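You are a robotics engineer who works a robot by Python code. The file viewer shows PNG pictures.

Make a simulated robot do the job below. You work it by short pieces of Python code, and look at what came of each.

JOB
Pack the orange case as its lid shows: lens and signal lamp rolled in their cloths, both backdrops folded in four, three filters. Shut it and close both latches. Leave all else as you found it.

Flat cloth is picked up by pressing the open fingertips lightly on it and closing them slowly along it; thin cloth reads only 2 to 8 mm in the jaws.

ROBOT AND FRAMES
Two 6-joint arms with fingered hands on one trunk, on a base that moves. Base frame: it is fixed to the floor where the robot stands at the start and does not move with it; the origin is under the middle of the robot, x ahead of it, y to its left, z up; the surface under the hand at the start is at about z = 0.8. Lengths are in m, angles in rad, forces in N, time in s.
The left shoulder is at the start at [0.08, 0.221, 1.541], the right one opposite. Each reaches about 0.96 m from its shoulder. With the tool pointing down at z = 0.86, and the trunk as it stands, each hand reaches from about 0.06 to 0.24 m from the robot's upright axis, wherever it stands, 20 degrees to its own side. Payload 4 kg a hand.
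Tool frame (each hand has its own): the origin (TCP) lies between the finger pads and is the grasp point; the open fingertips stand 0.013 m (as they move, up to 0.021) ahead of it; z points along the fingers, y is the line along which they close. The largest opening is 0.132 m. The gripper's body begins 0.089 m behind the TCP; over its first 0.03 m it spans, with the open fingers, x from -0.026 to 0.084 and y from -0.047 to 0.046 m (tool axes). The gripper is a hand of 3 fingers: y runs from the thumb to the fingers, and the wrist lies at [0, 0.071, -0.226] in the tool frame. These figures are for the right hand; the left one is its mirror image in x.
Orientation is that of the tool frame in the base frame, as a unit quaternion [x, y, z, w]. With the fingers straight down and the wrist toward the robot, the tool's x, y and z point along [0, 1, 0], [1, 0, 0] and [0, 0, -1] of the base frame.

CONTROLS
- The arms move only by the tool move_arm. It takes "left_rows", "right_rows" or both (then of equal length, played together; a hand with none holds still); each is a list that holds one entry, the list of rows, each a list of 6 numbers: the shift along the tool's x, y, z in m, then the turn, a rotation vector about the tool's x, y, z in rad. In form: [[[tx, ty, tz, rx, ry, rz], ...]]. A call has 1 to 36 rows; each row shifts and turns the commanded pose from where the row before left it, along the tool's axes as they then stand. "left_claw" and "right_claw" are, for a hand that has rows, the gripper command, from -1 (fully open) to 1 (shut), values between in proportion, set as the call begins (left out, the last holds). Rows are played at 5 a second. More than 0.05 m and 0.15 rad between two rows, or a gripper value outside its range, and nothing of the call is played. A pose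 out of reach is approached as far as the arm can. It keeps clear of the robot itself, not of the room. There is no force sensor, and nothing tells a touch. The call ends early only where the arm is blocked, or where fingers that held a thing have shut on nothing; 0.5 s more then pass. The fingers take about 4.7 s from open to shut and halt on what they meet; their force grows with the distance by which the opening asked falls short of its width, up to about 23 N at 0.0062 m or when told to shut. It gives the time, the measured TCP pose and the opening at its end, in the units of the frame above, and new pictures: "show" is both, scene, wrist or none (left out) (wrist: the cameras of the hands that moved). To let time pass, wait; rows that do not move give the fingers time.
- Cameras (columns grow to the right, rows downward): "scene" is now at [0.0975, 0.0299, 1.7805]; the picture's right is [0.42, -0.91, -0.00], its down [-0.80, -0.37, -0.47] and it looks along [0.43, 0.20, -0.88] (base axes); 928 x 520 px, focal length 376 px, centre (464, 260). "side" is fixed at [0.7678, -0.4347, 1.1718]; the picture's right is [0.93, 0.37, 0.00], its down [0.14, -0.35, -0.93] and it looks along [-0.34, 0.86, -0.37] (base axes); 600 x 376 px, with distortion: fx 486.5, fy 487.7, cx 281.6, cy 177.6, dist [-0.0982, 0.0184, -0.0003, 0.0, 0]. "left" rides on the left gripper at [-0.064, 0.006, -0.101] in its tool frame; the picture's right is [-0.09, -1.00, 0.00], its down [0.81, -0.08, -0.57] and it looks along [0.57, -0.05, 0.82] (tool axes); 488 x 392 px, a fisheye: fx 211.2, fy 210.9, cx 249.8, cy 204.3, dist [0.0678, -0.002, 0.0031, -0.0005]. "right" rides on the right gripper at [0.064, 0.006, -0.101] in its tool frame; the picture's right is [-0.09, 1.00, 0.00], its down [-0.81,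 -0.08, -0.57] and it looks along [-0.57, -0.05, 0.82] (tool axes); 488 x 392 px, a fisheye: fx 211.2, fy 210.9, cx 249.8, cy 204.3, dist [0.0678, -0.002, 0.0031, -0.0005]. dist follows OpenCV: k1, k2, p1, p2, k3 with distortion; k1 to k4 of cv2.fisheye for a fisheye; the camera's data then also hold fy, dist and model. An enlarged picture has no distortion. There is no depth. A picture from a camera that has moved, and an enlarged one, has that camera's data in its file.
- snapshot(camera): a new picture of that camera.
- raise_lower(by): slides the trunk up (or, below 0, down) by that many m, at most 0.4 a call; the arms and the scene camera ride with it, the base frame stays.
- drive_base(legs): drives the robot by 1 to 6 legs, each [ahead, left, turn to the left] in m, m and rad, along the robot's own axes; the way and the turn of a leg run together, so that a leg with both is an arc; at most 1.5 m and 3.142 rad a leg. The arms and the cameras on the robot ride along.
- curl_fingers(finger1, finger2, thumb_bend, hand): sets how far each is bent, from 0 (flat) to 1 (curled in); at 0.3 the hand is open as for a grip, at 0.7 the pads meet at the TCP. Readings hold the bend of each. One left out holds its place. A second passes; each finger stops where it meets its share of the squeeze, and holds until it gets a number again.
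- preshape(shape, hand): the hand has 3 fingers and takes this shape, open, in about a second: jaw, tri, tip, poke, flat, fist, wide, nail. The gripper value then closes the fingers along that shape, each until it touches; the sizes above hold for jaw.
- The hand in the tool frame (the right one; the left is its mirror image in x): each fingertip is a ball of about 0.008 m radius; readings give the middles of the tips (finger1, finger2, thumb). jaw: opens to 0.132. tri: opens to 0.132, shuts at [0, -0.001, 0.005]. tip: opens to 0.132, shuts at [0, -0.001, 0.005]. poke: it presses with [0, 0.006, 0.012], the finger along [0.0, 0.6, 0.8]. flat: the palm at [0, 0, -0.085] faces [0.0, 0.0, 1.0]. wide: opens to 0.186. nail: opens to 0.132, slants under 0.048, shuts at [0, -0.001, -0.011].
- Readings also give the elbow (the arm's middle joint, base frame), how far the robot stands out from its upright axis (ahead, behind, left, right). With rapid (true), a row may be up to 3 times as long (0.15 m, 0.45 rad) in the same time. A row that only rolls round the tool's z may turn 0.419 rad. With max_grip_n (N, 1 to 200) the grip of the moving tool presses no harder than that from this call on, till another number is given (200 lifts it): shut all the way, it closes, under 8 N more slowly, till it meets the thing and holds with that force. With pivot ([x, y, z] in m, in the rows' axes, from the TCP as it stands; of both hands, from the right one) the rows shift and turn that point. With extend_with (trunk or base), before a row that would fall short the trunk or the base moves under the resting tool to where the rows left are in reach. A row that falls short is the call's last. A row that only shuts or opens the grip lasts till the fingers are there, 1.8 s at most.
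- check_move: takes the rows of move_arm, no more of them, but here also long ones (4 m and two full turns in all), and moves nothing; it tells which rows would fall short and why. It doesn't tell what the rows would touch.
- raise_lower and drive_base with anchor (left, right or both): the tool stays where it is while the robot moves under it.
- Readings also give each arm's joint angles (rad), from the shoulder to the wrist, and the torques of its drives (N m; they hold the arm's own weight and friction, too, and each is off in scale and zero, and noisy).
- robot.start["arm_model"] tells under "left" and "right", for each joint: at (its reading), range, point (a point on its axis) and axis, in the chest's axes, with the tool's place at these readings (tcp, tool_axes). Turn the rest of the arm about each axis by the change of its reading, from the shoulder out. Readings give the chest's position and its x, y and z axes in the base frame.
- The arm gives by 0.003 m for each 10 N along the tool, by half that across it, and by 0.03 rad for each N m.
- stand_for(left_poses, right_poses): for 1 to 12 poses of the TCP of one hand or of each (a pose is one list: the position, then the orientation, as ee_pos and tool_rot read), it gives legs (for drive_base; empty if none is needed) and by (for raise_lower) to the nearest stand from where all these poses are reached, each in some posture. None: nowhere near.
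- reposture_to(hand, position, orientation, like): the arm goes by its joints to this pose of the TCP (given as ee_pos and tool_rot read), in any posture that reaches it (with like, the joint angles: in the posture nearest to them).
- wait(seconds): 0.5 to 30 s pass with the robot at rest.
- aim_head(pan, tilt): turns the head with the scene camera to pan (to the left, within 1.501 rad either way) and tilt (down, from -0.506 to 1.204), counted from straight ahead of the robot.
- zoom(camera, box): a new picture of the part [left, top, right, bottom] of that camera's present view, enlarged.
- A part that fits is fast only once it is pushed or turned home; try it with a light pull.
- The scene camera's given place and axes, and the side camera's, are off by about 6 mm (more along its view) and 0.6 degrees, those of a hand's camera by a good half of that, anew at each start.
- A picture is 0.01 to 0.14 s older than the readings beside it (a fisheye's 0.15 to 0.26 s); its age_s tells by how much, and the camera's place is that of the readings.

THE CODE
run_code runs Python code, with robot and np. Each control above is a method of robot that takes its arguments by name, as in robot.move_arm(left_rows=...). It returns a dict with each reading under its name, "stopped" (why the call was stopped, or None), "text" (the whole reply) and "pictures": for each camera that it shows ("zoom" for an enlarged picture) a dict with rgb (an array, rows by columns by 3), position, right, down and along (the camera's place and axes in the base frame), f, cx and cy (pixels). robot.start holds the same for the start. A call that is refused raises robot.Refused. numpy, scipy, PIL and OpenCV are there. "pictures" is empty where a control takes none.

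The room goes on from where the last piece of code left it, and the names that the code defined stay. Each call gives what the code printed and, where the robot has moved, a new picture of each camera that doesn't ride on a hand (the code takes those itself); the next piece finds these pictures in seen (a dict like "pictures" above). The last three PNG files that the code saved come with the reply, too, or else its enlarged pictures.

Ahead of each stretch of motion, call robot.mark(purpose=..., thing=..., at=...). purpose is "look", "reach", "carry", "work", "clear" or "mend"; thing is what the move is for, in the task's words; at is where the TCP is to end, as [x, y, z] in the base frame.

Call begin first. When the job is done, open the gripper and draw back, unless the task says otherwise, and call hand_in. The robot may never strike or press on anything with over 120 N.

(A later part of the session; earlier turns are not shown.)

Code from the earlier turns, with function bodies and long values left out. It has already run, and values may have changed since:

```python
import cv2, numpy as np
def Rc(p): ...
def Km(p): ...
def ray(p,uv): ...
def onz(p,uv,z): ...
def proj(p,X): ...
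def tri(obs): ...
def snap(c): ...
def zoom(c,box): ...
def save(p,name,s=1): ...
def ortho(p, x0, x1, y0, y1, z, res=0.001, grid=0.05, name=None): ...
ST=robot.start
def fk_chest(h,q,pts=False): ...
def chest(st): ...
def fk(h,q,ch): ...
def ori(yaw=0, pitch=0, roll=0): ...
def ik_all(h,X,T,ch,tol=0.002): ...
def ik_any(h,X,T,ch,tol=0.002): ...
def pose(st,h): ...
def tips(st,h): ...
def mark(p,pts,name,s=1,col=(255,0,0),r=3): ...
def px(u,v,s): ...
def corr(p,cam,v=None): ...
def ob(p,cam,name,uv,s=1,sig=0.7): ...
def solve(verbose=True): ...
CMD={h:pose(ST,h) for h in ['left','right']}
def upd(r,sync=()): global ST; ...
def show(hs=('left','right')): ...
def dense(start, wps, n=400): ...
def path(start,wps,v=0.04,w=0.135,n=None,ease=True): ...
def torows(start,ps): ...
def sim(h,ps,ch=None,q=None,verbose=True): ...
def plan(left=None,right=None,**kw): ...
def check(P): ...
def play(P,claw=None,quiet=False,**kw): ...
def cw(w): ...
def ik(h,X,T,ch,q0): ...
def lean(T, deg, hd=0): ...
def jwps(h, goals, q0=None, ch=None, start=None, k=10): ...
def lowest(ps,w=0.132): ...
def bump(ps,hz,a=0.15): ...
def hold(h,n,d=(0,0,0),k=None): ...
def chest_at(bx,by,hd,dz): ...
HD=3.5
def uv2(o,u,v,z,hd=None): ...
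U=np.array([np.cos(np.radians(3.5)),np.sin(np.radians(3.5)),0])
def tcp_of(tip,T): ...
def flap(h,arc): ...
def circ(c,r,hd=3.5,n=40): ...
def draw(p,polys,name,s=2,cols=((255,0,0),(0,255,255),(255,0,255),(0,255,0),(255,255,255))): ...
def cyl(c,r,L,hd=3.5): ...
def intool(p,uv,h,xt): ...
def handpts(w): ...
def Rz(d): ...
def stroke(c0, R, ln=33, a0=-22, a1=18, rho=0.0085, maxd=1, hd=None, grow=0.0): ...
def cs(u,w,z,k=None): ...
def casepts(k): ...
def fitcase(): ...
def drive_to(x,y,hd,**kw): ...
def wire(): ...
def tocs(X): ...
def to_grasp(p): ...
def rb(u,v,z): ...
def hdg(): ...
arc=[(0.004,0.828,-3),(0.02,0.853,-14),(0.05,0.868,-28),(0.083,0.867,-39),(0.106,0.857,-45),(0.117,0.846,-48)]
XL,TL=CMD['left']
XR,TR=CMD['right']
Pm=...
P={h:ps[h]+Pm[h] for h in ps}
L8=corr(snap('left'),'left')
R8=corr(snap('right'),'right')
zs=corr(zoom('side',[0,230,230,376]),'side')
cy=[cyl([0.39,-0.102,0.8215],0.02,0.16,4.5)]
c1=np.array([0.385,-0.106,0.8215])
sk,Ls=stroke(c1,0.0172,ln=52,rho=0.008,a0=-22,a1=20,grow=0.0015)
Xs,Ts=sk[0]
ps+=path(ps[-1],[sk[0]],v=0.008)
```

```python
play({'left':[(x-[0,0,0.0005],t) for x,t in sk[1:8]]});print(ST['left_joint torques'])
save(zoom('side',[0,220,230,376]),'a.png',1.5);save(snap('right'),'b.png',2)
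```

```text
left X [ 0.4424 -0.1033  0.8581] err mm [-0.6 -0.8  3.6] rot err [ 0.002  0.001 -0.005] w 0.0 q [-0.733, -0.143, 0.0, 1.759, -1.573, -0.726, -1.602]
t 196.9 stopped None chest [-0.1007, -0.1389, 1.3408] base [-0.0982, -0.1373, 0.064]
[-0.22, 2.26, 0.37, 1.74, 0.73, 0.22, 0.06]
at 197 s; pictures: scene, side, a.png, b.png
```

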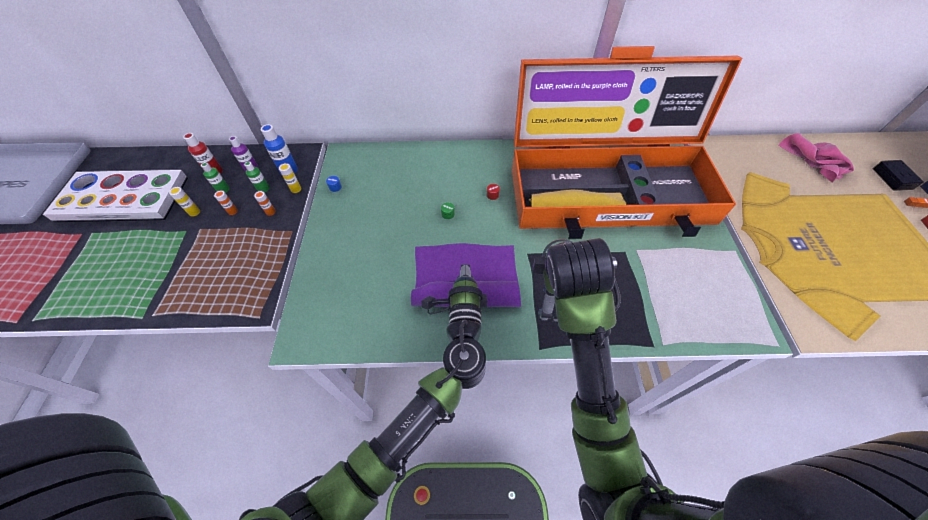

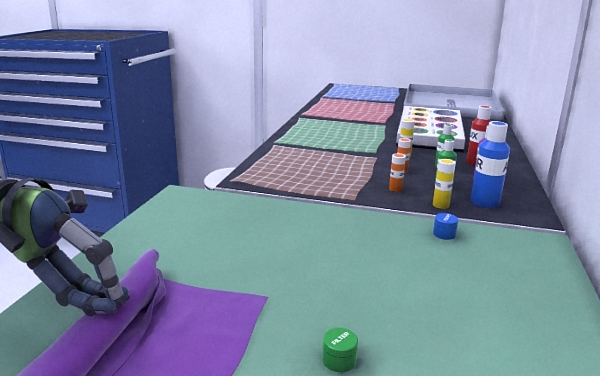

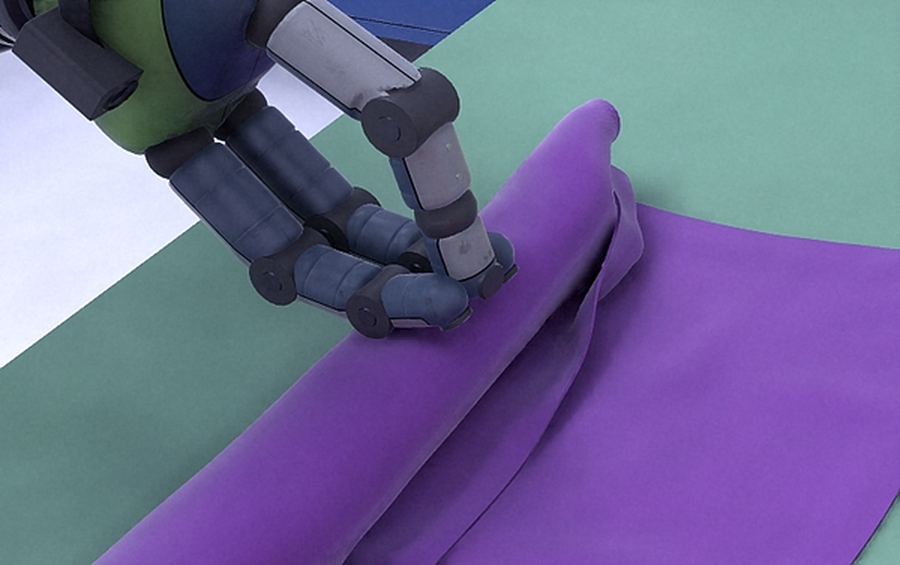

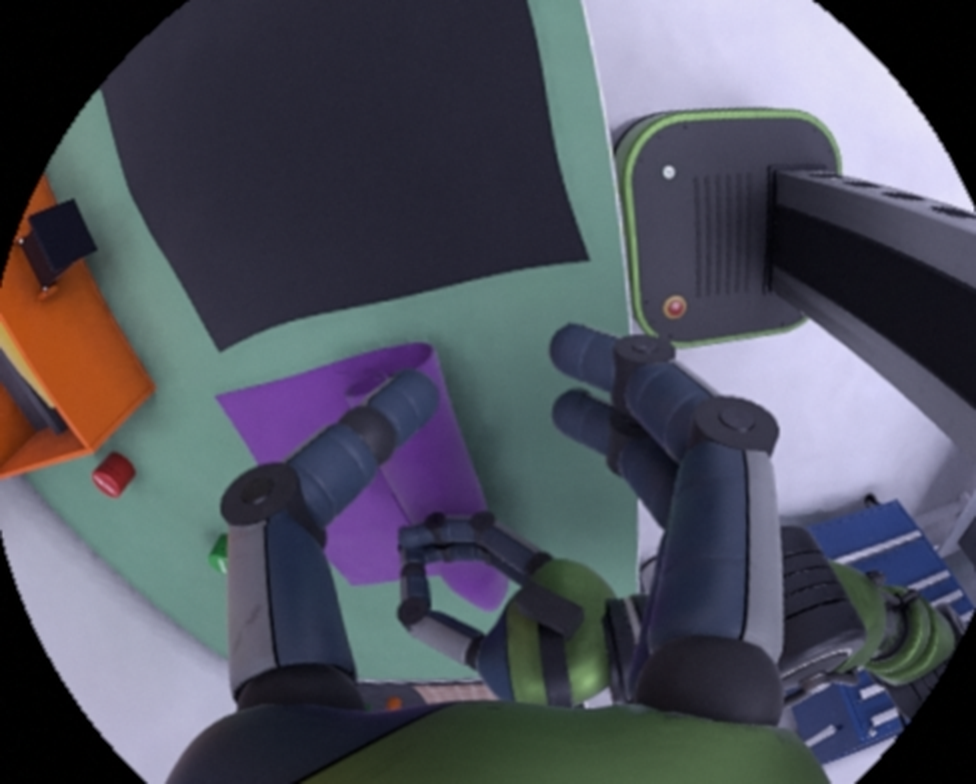

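```python
play({'left':[(x+[0,0,0.001],t) for x,t in sk[8:]]});print(ST['left_joint torques'])
save(zoom('side',[20,220,280,376]),'a.png',1.5)
X,T=CMD['left'];c2=c1+U*Ls+[0,0,0.001]
sk,Ls2=stroke(c2,0.0182,ln=52,rho=0.008,a0=-22,a1=20,grow=0.001);Xs,Ts=sk[0]
ps=[(X+[0.001,0,0.004],T)]+path((X+[0.001,0,0.004],T),[(X+[-0.004,0,0.022],T),(X+[-0.04,-0.002,0.036],T),(Xs+[0.004,0,0.022],Ts)],v=0.02)
play({'left':ps})
zs=corr(zoom('side',[20,220,280,376]),'side');cy=[cyl(c2,0.022,0.16,3.5)];draw(zs,cy,'b.png',1.5)
ortho(corr(zoom('scene',[390,220,560,380]),'scene'),0.36,0.62,-0.30,0.06,0.8225,0.0005,name='c.png');print(c2)
```

```text
left X [ 0.5223 -0.0982  0.8534] err mm [ 0.6 -0.6  5.6] rot err [ 0.001  0.014 -0.009] w 0.0 q [-0.592, 0.026, 0.0, 1.576, -1.56, -0.579, -1.599]
t 201.4 stopped None chest [-0.1009, -0.1387, 1.3408] base [-0.0982, -0.1373, 0.064]
[-1.27, 2.35, 0.52, 0.81, 1.22, 0.47, 0.19]
left X [ 0.4519 -0.1028  0.8746] err mm [-0.  -0.6  0.4] rot err [ 0.002 -0.002 -0.004] w 0.0 q [-0.716, -0.127, 0.0, 1.792, -1.518, -0.709, -1.672]
t 203.7 stopped None chest [-0.0998, -0.1391, 1.3407] base [-0.0982, -0.1373, 0.064]
[ 0.4598 -0.1014  0.8225]
at 204 s; pictures: scene, side, a.png, b.png, c.png
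```

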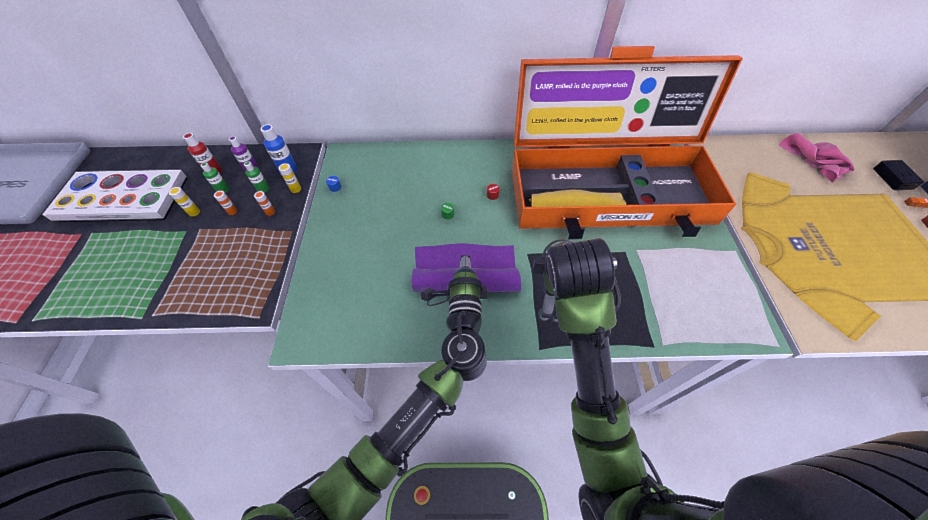

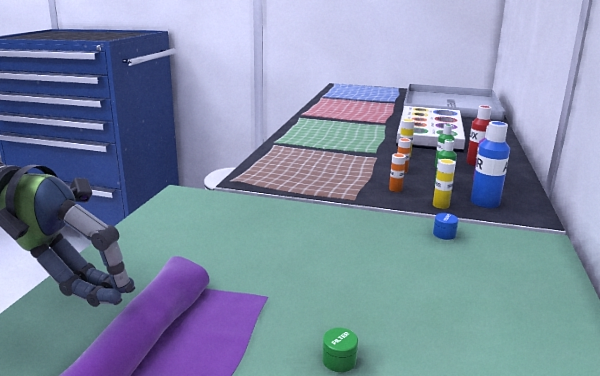

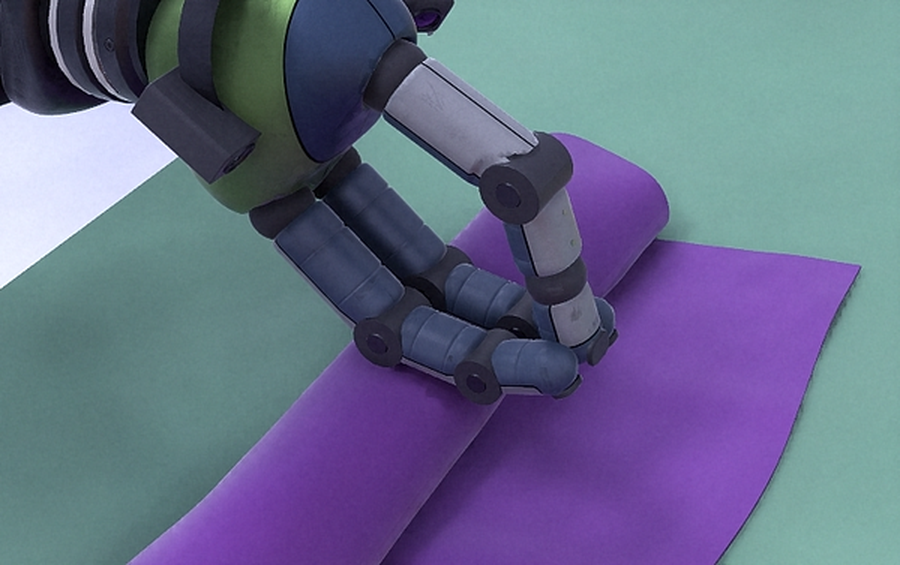

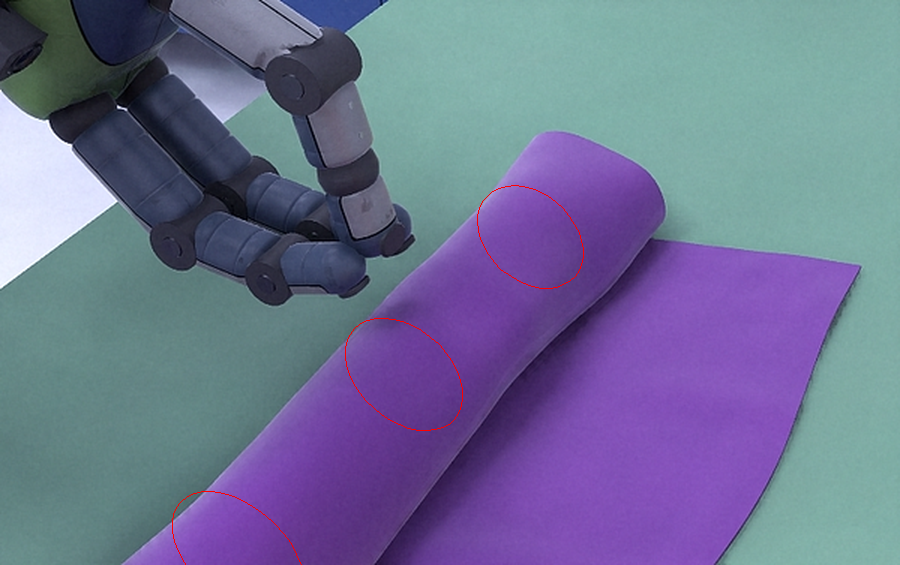

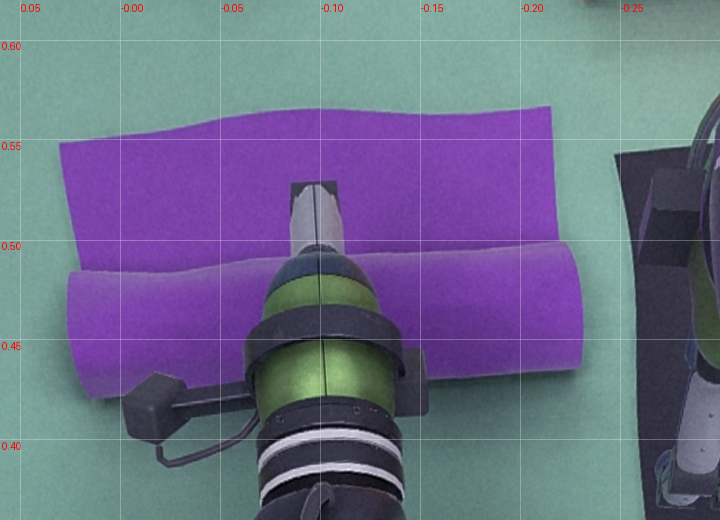

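```python
sk,Ls2=stroke(c2,0.0182,ln=52,rho=0.008,a0=-22,a1=20,grow=0.003)
ps=path(CMD['left'],[sk[0]],v=0.011)+sk[1:]
robot.mark(purpose='work',thing='signal lamp rolled in the purple cloth',at=list(sk[-1][0]))
play({'left':ps});print(ST['left_joint torques'])
save(zoom('side',[60,220,320,376]),'a.png',1.5)
X,T=CMD['left'];c3=c2+U*Ls2+[0,0,0.0005]
sk,Ls3=stroke(c3,0.0188,ln=58,rho=0.008,a0=-22,a1=7,grow=0.002);Xs,Ts=sk[0]
ps=[(X+[0.001,0,0.004],T)]+path((X+[0.001,0,0.004],T),[(X+[-0.004,0,0.022],T),(X+[-0.04,-0.002,0.034],T),(Xs+[0.004,0,0.022],Ts)],v=0.02)
play({'left':ps})
zs=corr(zoom('side',[60,220,320,376]),'side');cy=[cyl(c3,0.022,0.16,3.5)];draw(zs,cy,'b.png',1.5)
ortho(corr(zoom('scene',[390,200,560,360]),'scene'),0.42,0.68,-0.30,0.06,0.8225,0.0005,name='c.png');print(c3,Ls3)
```

```text
left X [ 0.5986 -0.0941  0.8549] err mm [ 0.9 -1.1  4.6] rot err [-0.001  0.011 -0.005] w 0.0 q [-0.501, 0.208, 0.0, 1.354, -1.642, -0.494, -1.503]
t 207.9 stopped None chest [-0.1003, -0.1393, 1.3408] base [-0.0982, -0.1373, 0.064]
[-0.11, 5.41, -0.14, 1.68, 0.38, 0.25, 0.07]
left X [ 0.5264 -0.0984  0.875 ] err mm [-0.3 -0.8 -0. ] rot err [ 0.003  0.002 -0.003] w 0.0 q [-0.602, 0.017, 0.0, 1.574, -1.789, -0.604, -1.405]
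t 210.3 stopped None chest [-0.0994, -0.1392, 1.3407] base [-0.0982, -0.1373, 0.064]
[ 0.5354 -0.0968  0.823 ] 0.07006396932285497
at 210 s; pictures: scene, side, a.png, b.png, c.png
```

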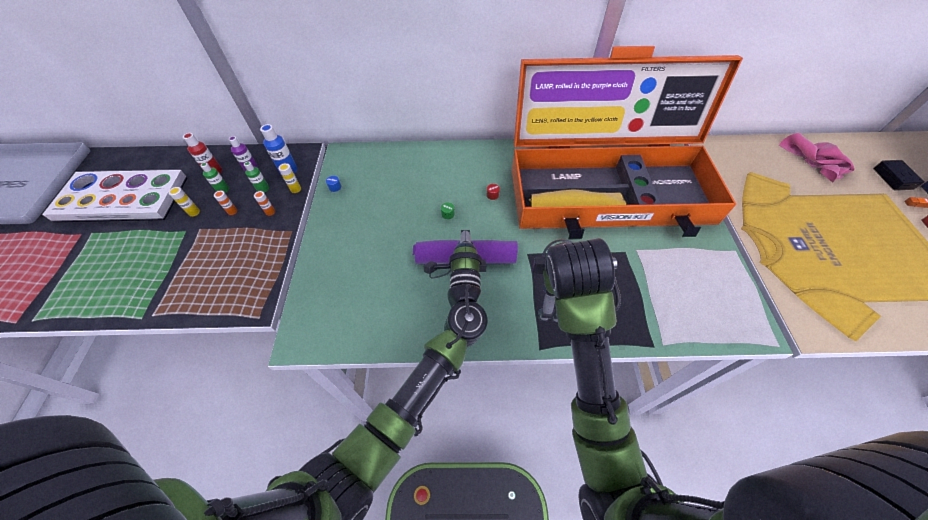

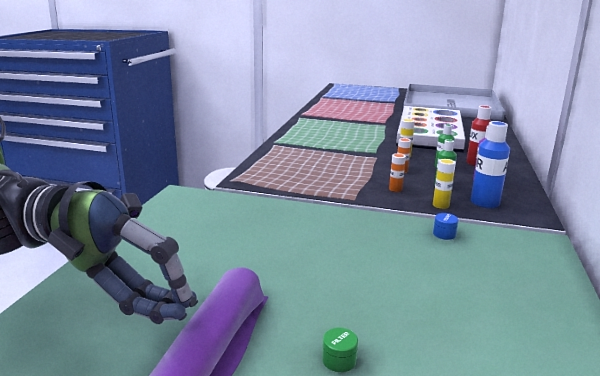

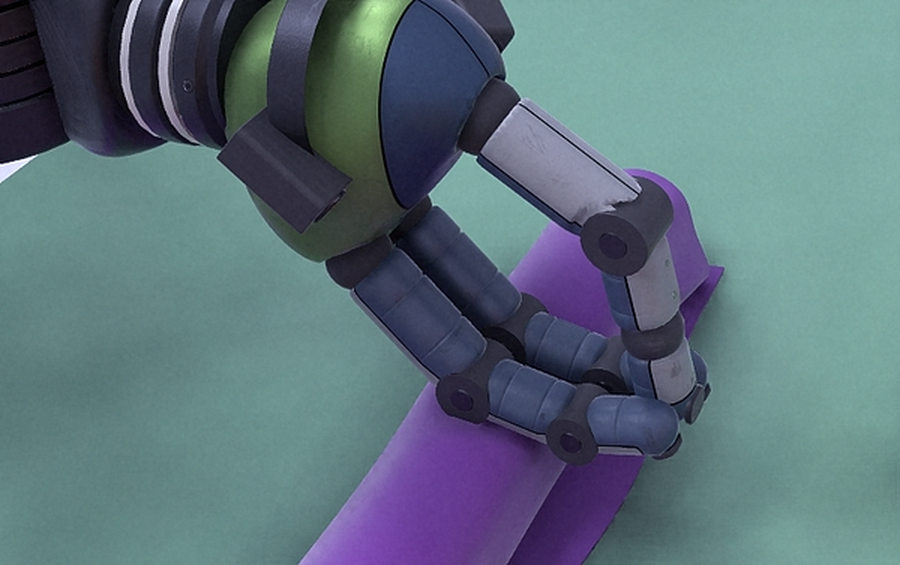

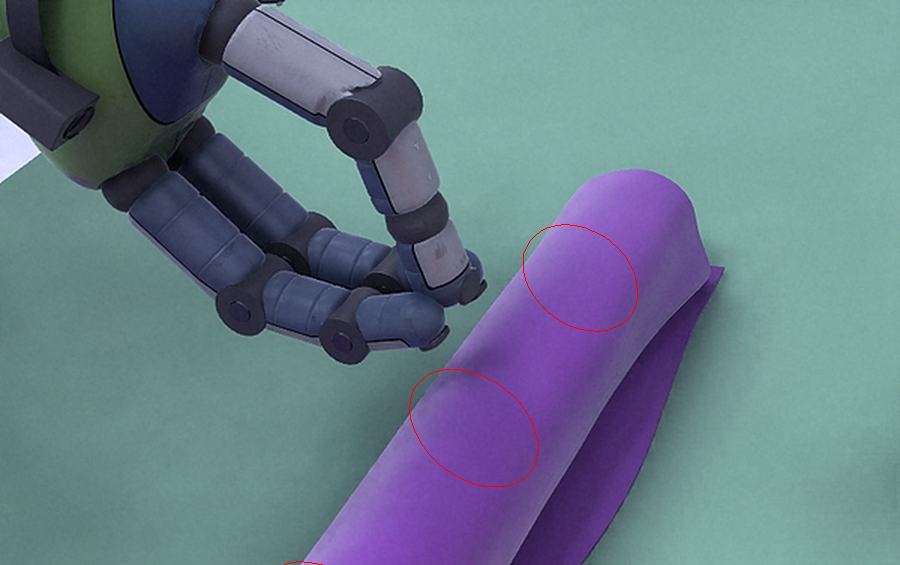

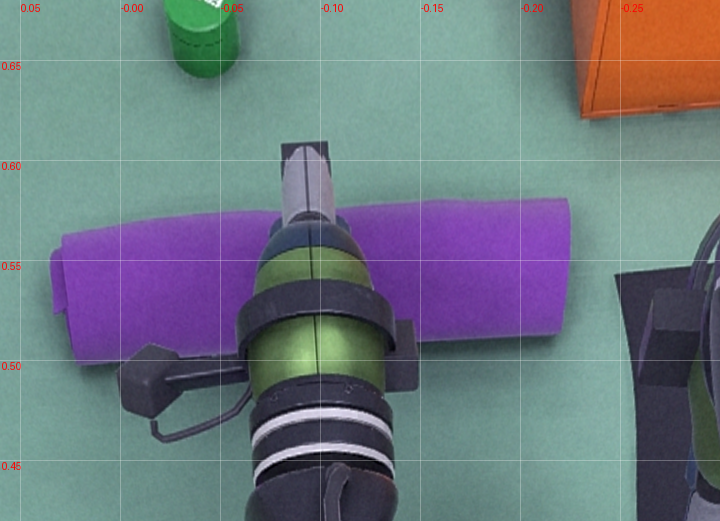

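```python
c3=c3+U*0.002
sk,Ls3=stroke(c3,0.0192,ln=58,rho=0.008,a0=-22,a1=7,grow=0.0025,maxd=0.066)
ps=path(CMD['left'],[sk[0]],v=0.011)+sk[1:-1]+[((sk[-2][0]+sk[-1][0])/2,Ts),sk[-1]]
robot.mark(purpose='work',thing='signal lamp rolled in the purple cloth',at=list(sk[-1][0]))
play({'left':ps});print(ST['left_joint torques'])
save(zoom('side',[120,220,380,376]),'a.png',1.5)
X,T=CMD['left']
RC=c3+U*Ls3;Tr=lean(ori(184),2,4);G=np.array([RC[0]-0.003,RC[1],0.818])
robot.mark(purpose='reach',thing='signal lamp rolled in the purple cloth',at=list(G))
play({'left':[(X+[0,0,d],T) for d in (0.002,0.005,0.012)]},quiet=True)
ps=path(CMD['left'],[(X+[-0.02,-0.001,0.035],lean(T,-22,HD)),(G+[0.0,0,0.072],Tr)],v=0.015,w=0.075)
play({'left':ps},claw=cw(0.084))
L9=corr(snap('left'),'left');draw(L9,[cyl(RC,0.023,0.16,3.5)],'b.png')
ortho(L9,0.50,0.70,-0.30,0.06,0.8225,0.0005,name='c.png');print(RC)
```

```text
left X [ 0.6554 -0.0909  0.861 ] err mm [ 0.  -1.4  2.3] rot err [ 0.002  0.007 -0.003] w 0.0 q [-0.456, 0.351, 0.0, 1.1, -2.08, -0.515, -1.066]
t 214.2 stopped None chest [-0.0995, -0.1392, 1.3407] base [-0.0982, -0.1373, 0.064]
[-0.71, 10.17, 0.35, 3.31, -0.1, 0.16, 0.0]
left X [ 0.5995 -0.094   0.8904] err mm [-0.8 -1.3  0.4] rot err [ 0.003  0.002 -0.002] w 0.0848 q [-0.387, 0.613, 0.0, 1.244, -0.283, -1.176, -2.735]
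t 218.9 stopped None chest [-0.0983, -0.1393, 1.3407] base [-0.0982, -0.1373, 0.064]
[ 0.6033 -0.0927  0.823 ]
at 219 s; pictures: scene, side, a.png, b.png, c.png
```

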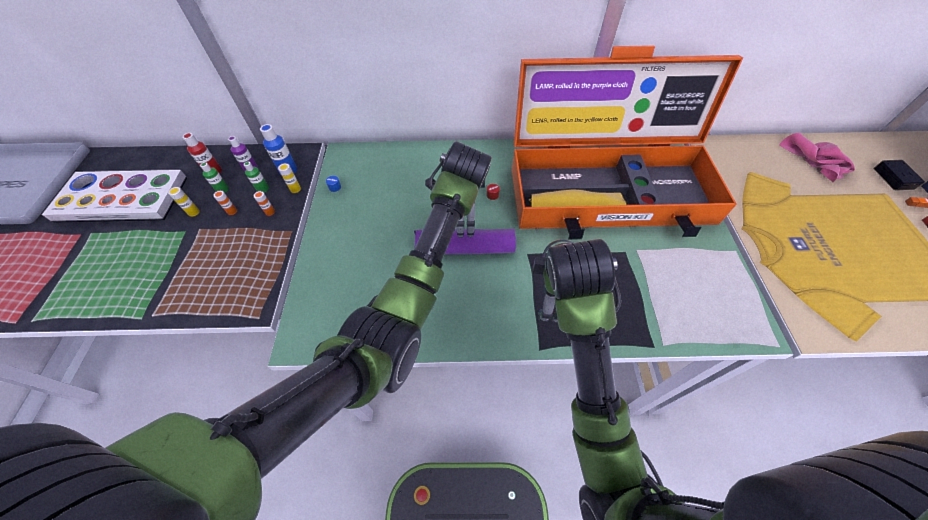

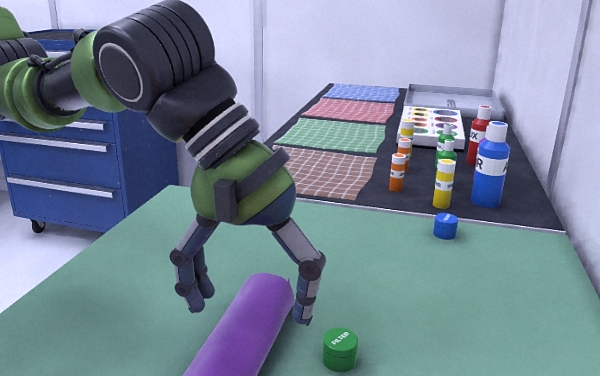

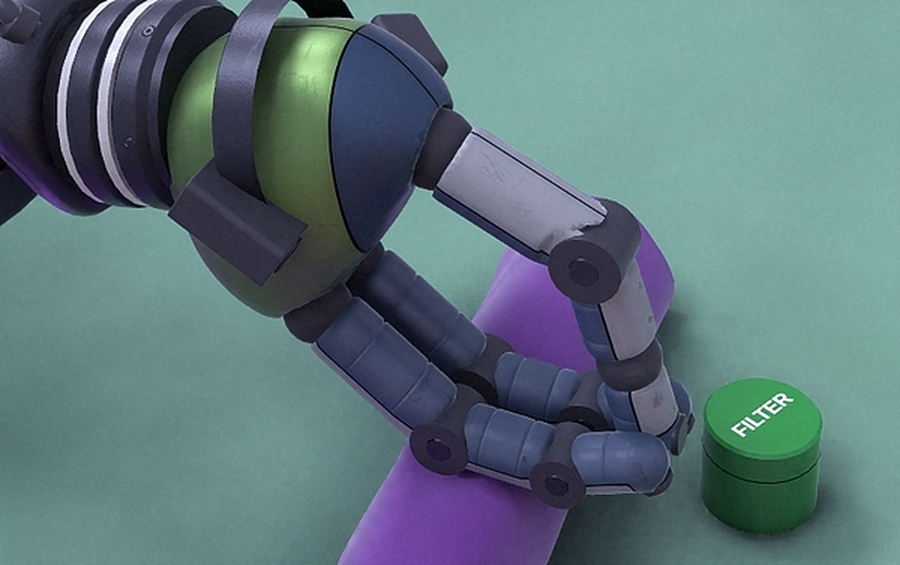

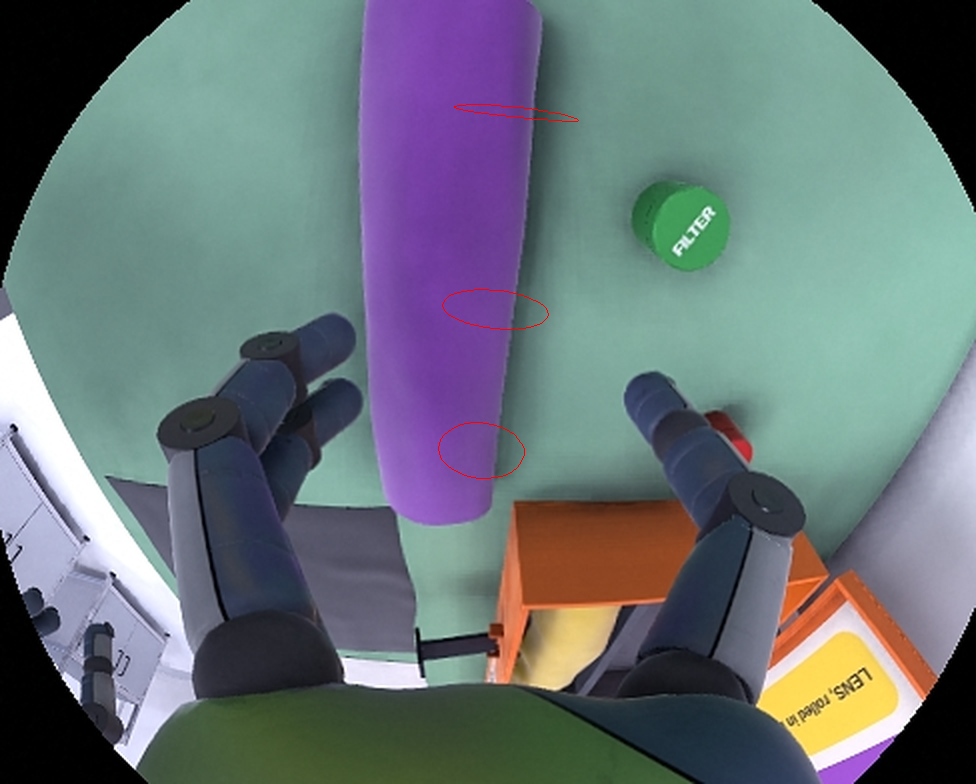

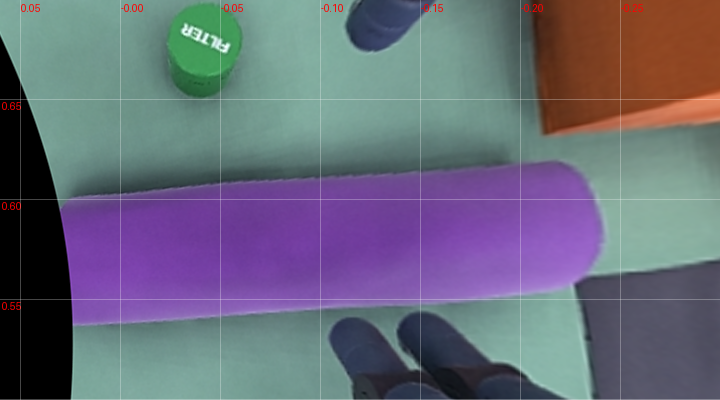

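```python
Tr=lean(ori(183.8),3,3.8);G=np.array([0.5785,-0.094,0.8182])
play(plan(left=[(G+[0,0,0.04],Tr),(G,Tr)],v=0.018),quiet=True)
play({'left':hold('left',10)},claw=1,max_grip_n=20)
print(ST['left_fingertips'])
CP=cs(0.166,0.153,0.835)
robot.mark(purpose='carry',thing='signal lamp rolled in the purple cloth',at=list(CP))
play({'left':[(G+[0,0,d],Tr) for d in (0.003,0.009,0.017,0.028,0.04)]})
save(snap('left'),'a.png',2);save(snap('right'),'b.png',2);save(zoom('side',[120,200,380,376]),'c.png',1.5)
```

```text
left X [ 0.5778 -0.0949  0.8184] err mm [-0.7 -0.9  0.2] rot err [0.001 0.001 0.003] w 0.0292 q [-0.405, 0.515, 0.0, 1.192, -0.325, -1.023, -2.662]
t 227.9 stopped None chest [-0.0983, -0.1393, 1.3407] base [-0.0982, -0.1373, 0.064]
[[-0.0126, 0.0066, 0.0063], [0.0119, 0.0061, 0.0049], [-0.0001, -0.0437, 0.0034]]
left X [ 0.5781 -0.0955  0.8596] err mm [-0.4 -1.5  1.4] rot err [0.001 0.001 0.003] w 0.0288 q [-0.405, 0.527, 0.0, 1.293, -0.307, -1.131, -2.7]
t 229.4 stopped None chest [-0.0983, -0.1394, 1.3407] base [-0.0982, -0.1373, 0.064]
at 230 s; pictures: scene, side, a.png, b.png, c.png
```

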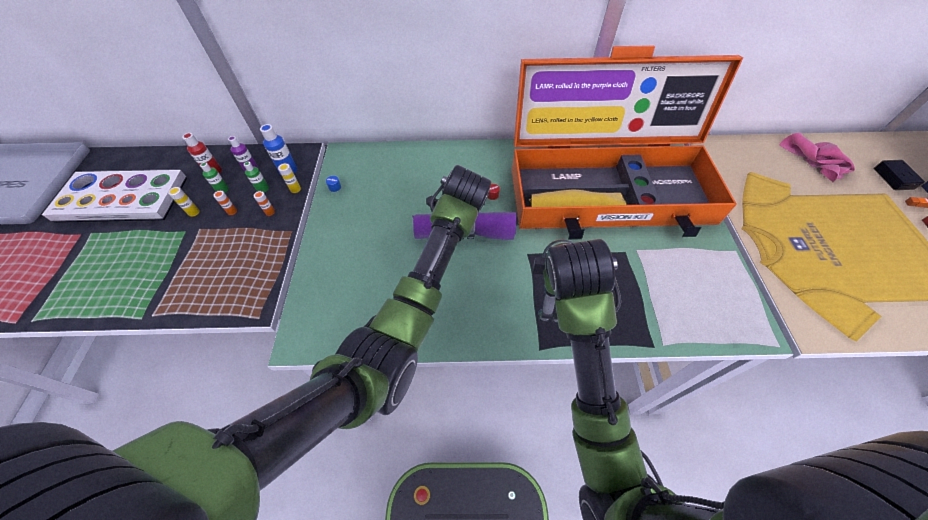

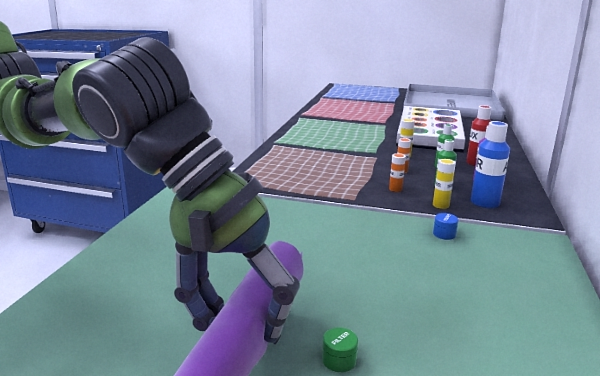

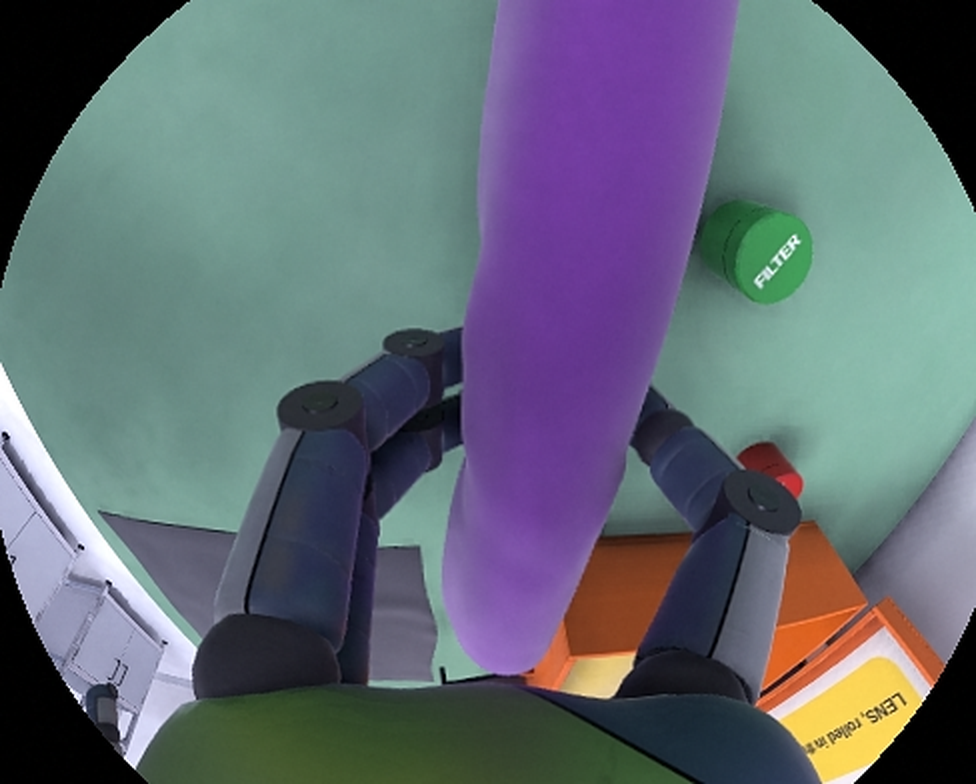

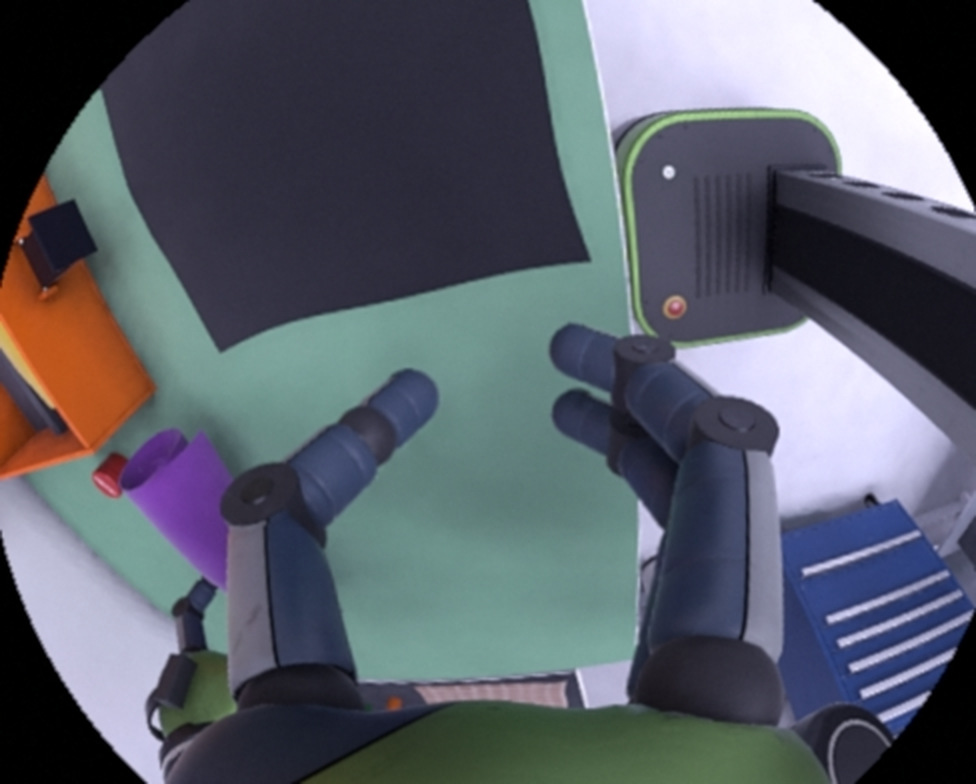

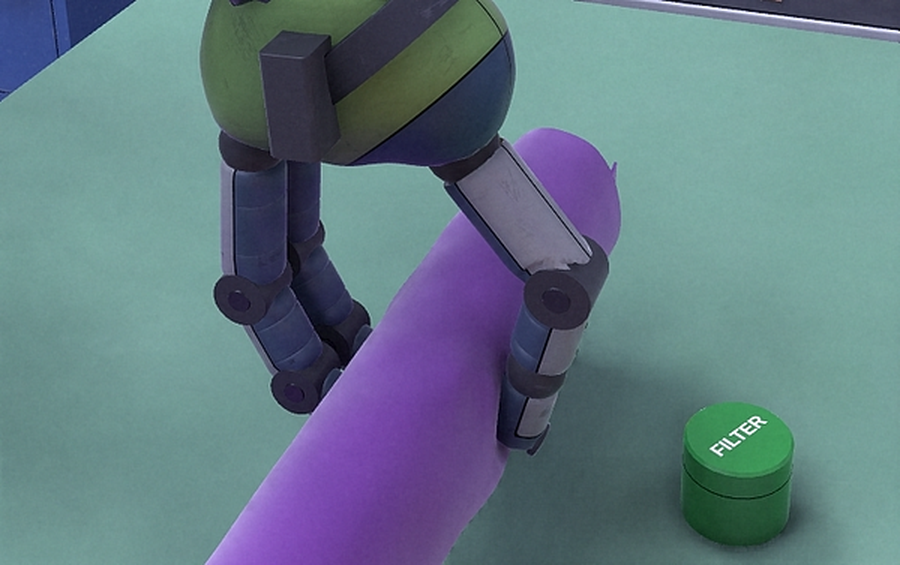

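```python
ch=chest_at(0.055,-0.415,4.75,-0.2)
for z,ln in [(0.95,3),(0.836,9)]:
    print(ik('left',cs(0.152,0.153,z),lean(ori(184.9),ln,4.9),ch,ST['left_joint angles']))
P=plan(left=[(rb(0.655,0.0,0.985),lean(ori(183.8),3,3.8))],v=0.03);sim('left',P['left'])
play(P,quiet=True)
r=drive_to(0.055,-0.412,4.75)
Z12=corr(zoom('scene',[360,100,660,290]),'scene');draw(Z12,[wire()],'b.png',1.5)
L10=corr(snap('left'),'left');draw(L10,[wire()],'a.png');print(tocs(ST['left_ee_pos']),ST['left_fingertips'])
```

```text
(array([-0.3854,  0.8029,  0.    ,  1.058 , -0.2826, -1.1668, -2.7361]), 1.2224531358798954e-10)
(array([-0.3998,  0.7011,  0.    ,  0.883 , -0.4148, -0.8179, -2.5752]), 2.1901345693069306e-08)
left 6 rows; max err 0.0000 at 1 
 qmin [-0.41  0.53  0.    1.31 -0.29 -1.46 -2.8 ] qmax [-0.4   0.58  0.    1.58 -0.28 -1.15 -2.72] 
 qend [-0.41  0.58  0.    1.58 -0.28 -1.46 -2.8 ] lowest elbow [0.17 0.01 1.04]
left X [ 0.7091 -0.3587  0.9866] err mm [0. 0. 0.] rot err [0. 0. 0.] w 0.028 q [-0.422, 0.579, 0.0, 1.593, -0.288, -1.471, -2.794]
right X [ 0.5177 -0.5372  0.93  ] err mm [0. 0. 0.] rot err [0. 0. 0.] w 0.0356 q [-0.223, -0.042, 0.0, 2.316, -0.216, -1.604, -2.887]
t 242.8 stopped None chest [0.0567, -0.4148, 1.3407] base [0.0518, -0.4156, 0.084]
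[0.0597 0.1302 0.9866] [[-0.0126, 0.0066, 0.0063], [0.0126, 0.0043, 0.006], [0.0005, -0.0424, 0.0029]]
at 243 s; pictures: scene, side, b.png, a.png
```

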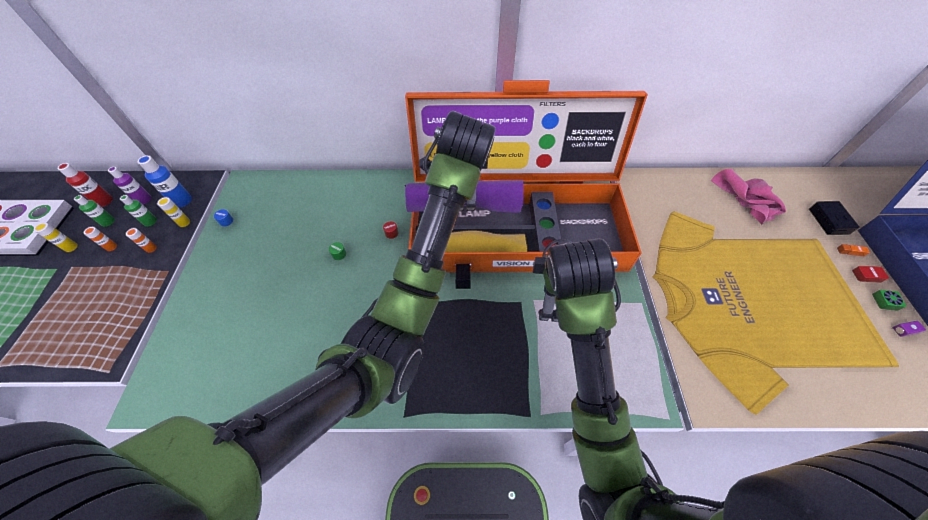

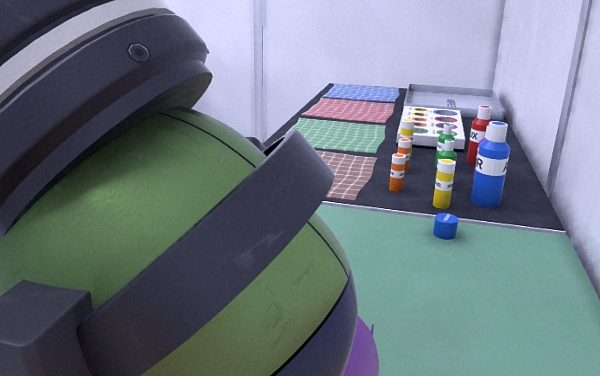

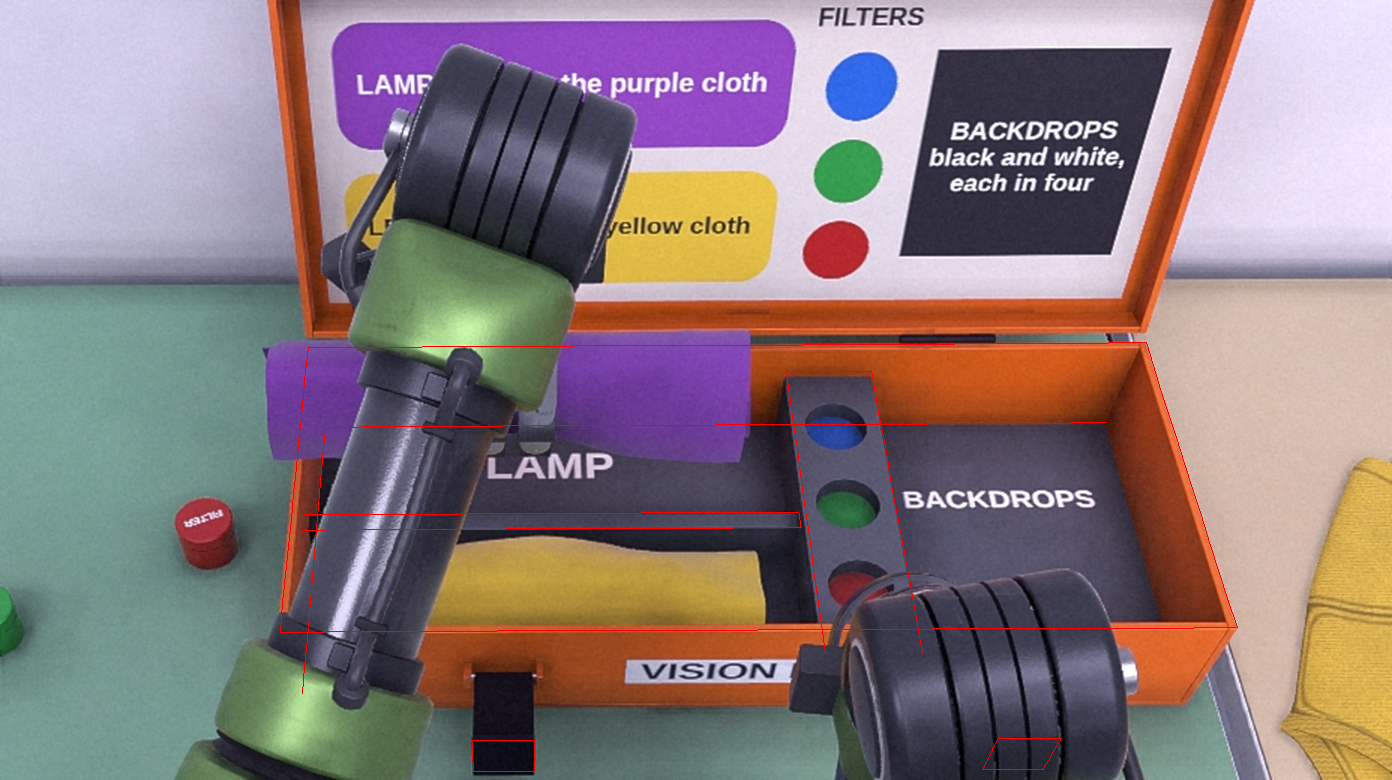

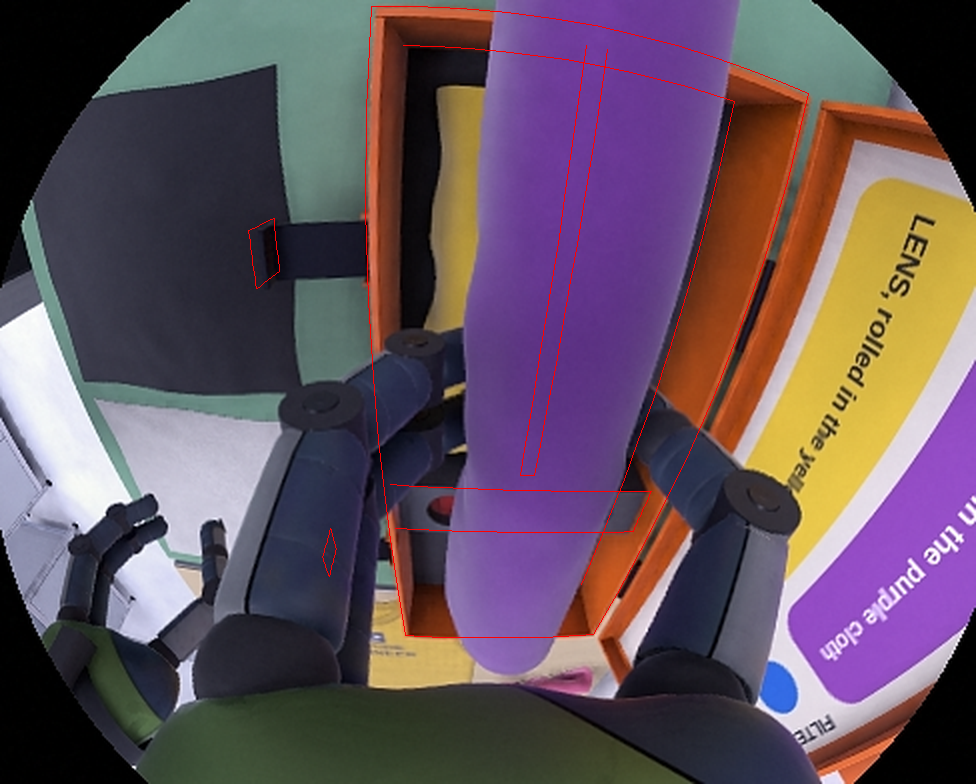

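```python
zc=ST['left_ee_pos'][2]+0.01
print([tocs(onz(Z12,px(*uv,1.5),zc)) for uv in [(265,345),(272,459),(750,332),(743,461)]],tocs(ST['left_ee_pos']))
for n,uv,xt in [('f knuckle',(319,403),-0.023),('f dip',(414,343),-0.022),('t knuckle',(761,501),-0.012)]:
    print(n,intool(L10,px(*uv,2),'left',xt))
Tp=lean(ori(184.9),9,4.9)
pts=np.array([[0,0.006,0.006],[0,0.021,-0.012],[0,0.035,-0.043],[0,-0.043,0.003],[0,-0.051,-0.016],[0,-0.061,-0.05],[0,-0.019,-0.011]])
for u,z in [(0.150,0.836)]:
    print(np.array([tocs(cs(u,0.153,z)+Tp@p) for p in pts]))
```

```text
[array([ 0.1033, -0.0011,  0.9966]), array([0.024 , 0.0092, 0.9966]), array([0.1109, 0.2555, 0.9966]), array([0.0211, 0.2441, 0.9966])] [0.0597 0.1302 0.9866]
f knuckle [-0.023   0.0321 -0.0439]
f dip [-0.022   0.0189 -0.015 ]
t knuckle [-0.012  -0.0581 -0.0524]
[[0.145  0.153  0.8291]
 [0.1274 0.153  0.8446]
 [0.1087 0.153  0.873 ]
 [0.1929 0.153  0.8398]
 [0.1979 0.153  0.8598]
 [0.2024 0.153  0.8949]
 [0.167  0.153  0.8498]]
at 243 s; pictures: none, as the robot has not moved
```

```python
P=plan(left=[(cs(0.125,0.153,0.94),Tp),(cs(0.146,0.157,0.895),Tp),(cs(0.149,0.157,0.86),Tp),(cs(0.150,0.157,0.8365),Tp)],v=0.02)
P['left']=P['left'][:-1]+[((P['left'][-2][0]+2*P['left'][-1][0])/3,Tp),P['left'][-1]]
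sim('left',P['left'])
play(P);print(ST['left_joint torques'],tocs(ST['left_ee_pos']),ST['left_bend'])
save(snap('left'),'a.png',2);save(zoom('scene',[390,160,590,280]),'b.png',1.5)
```

```text
left 12 rows; max err 0.0000 at 5 
 qmin [-0.42  0.6   0.    0.87 -0.43 -1.43 -2.79] qmax [-0.41  0.71  0.    1.54 -0.29 -0.82 -2.56] 
 qend [-0.41  0.71  0.    0.87 -0.43 -0.82 -2.56] lowest elbow [ 0.34 -0.27  1.05]
left X [ 0.8019 -0.3779  0.836 ] err mm [ 0.5 -0.2 -0.5] rot err [ 0.    -0.003  0.002] w 0.028 q [-0.415, 0.696, 0.0, 0.904, -0.429, -0.833, -2.562]
t 246.3 stopped None chest [0.0573, -0.4152, 1.3407] base [0.0518, -0.4156, 0.084]
[0.09, 17.54, -0.4, 5.91, -0.62, 0.61, 0.01] [0.1505 0.1572 0.836 ] [0.71, 0.71, 0.48]
at 247 s; pictures: scene, side, a.png, b.png
```

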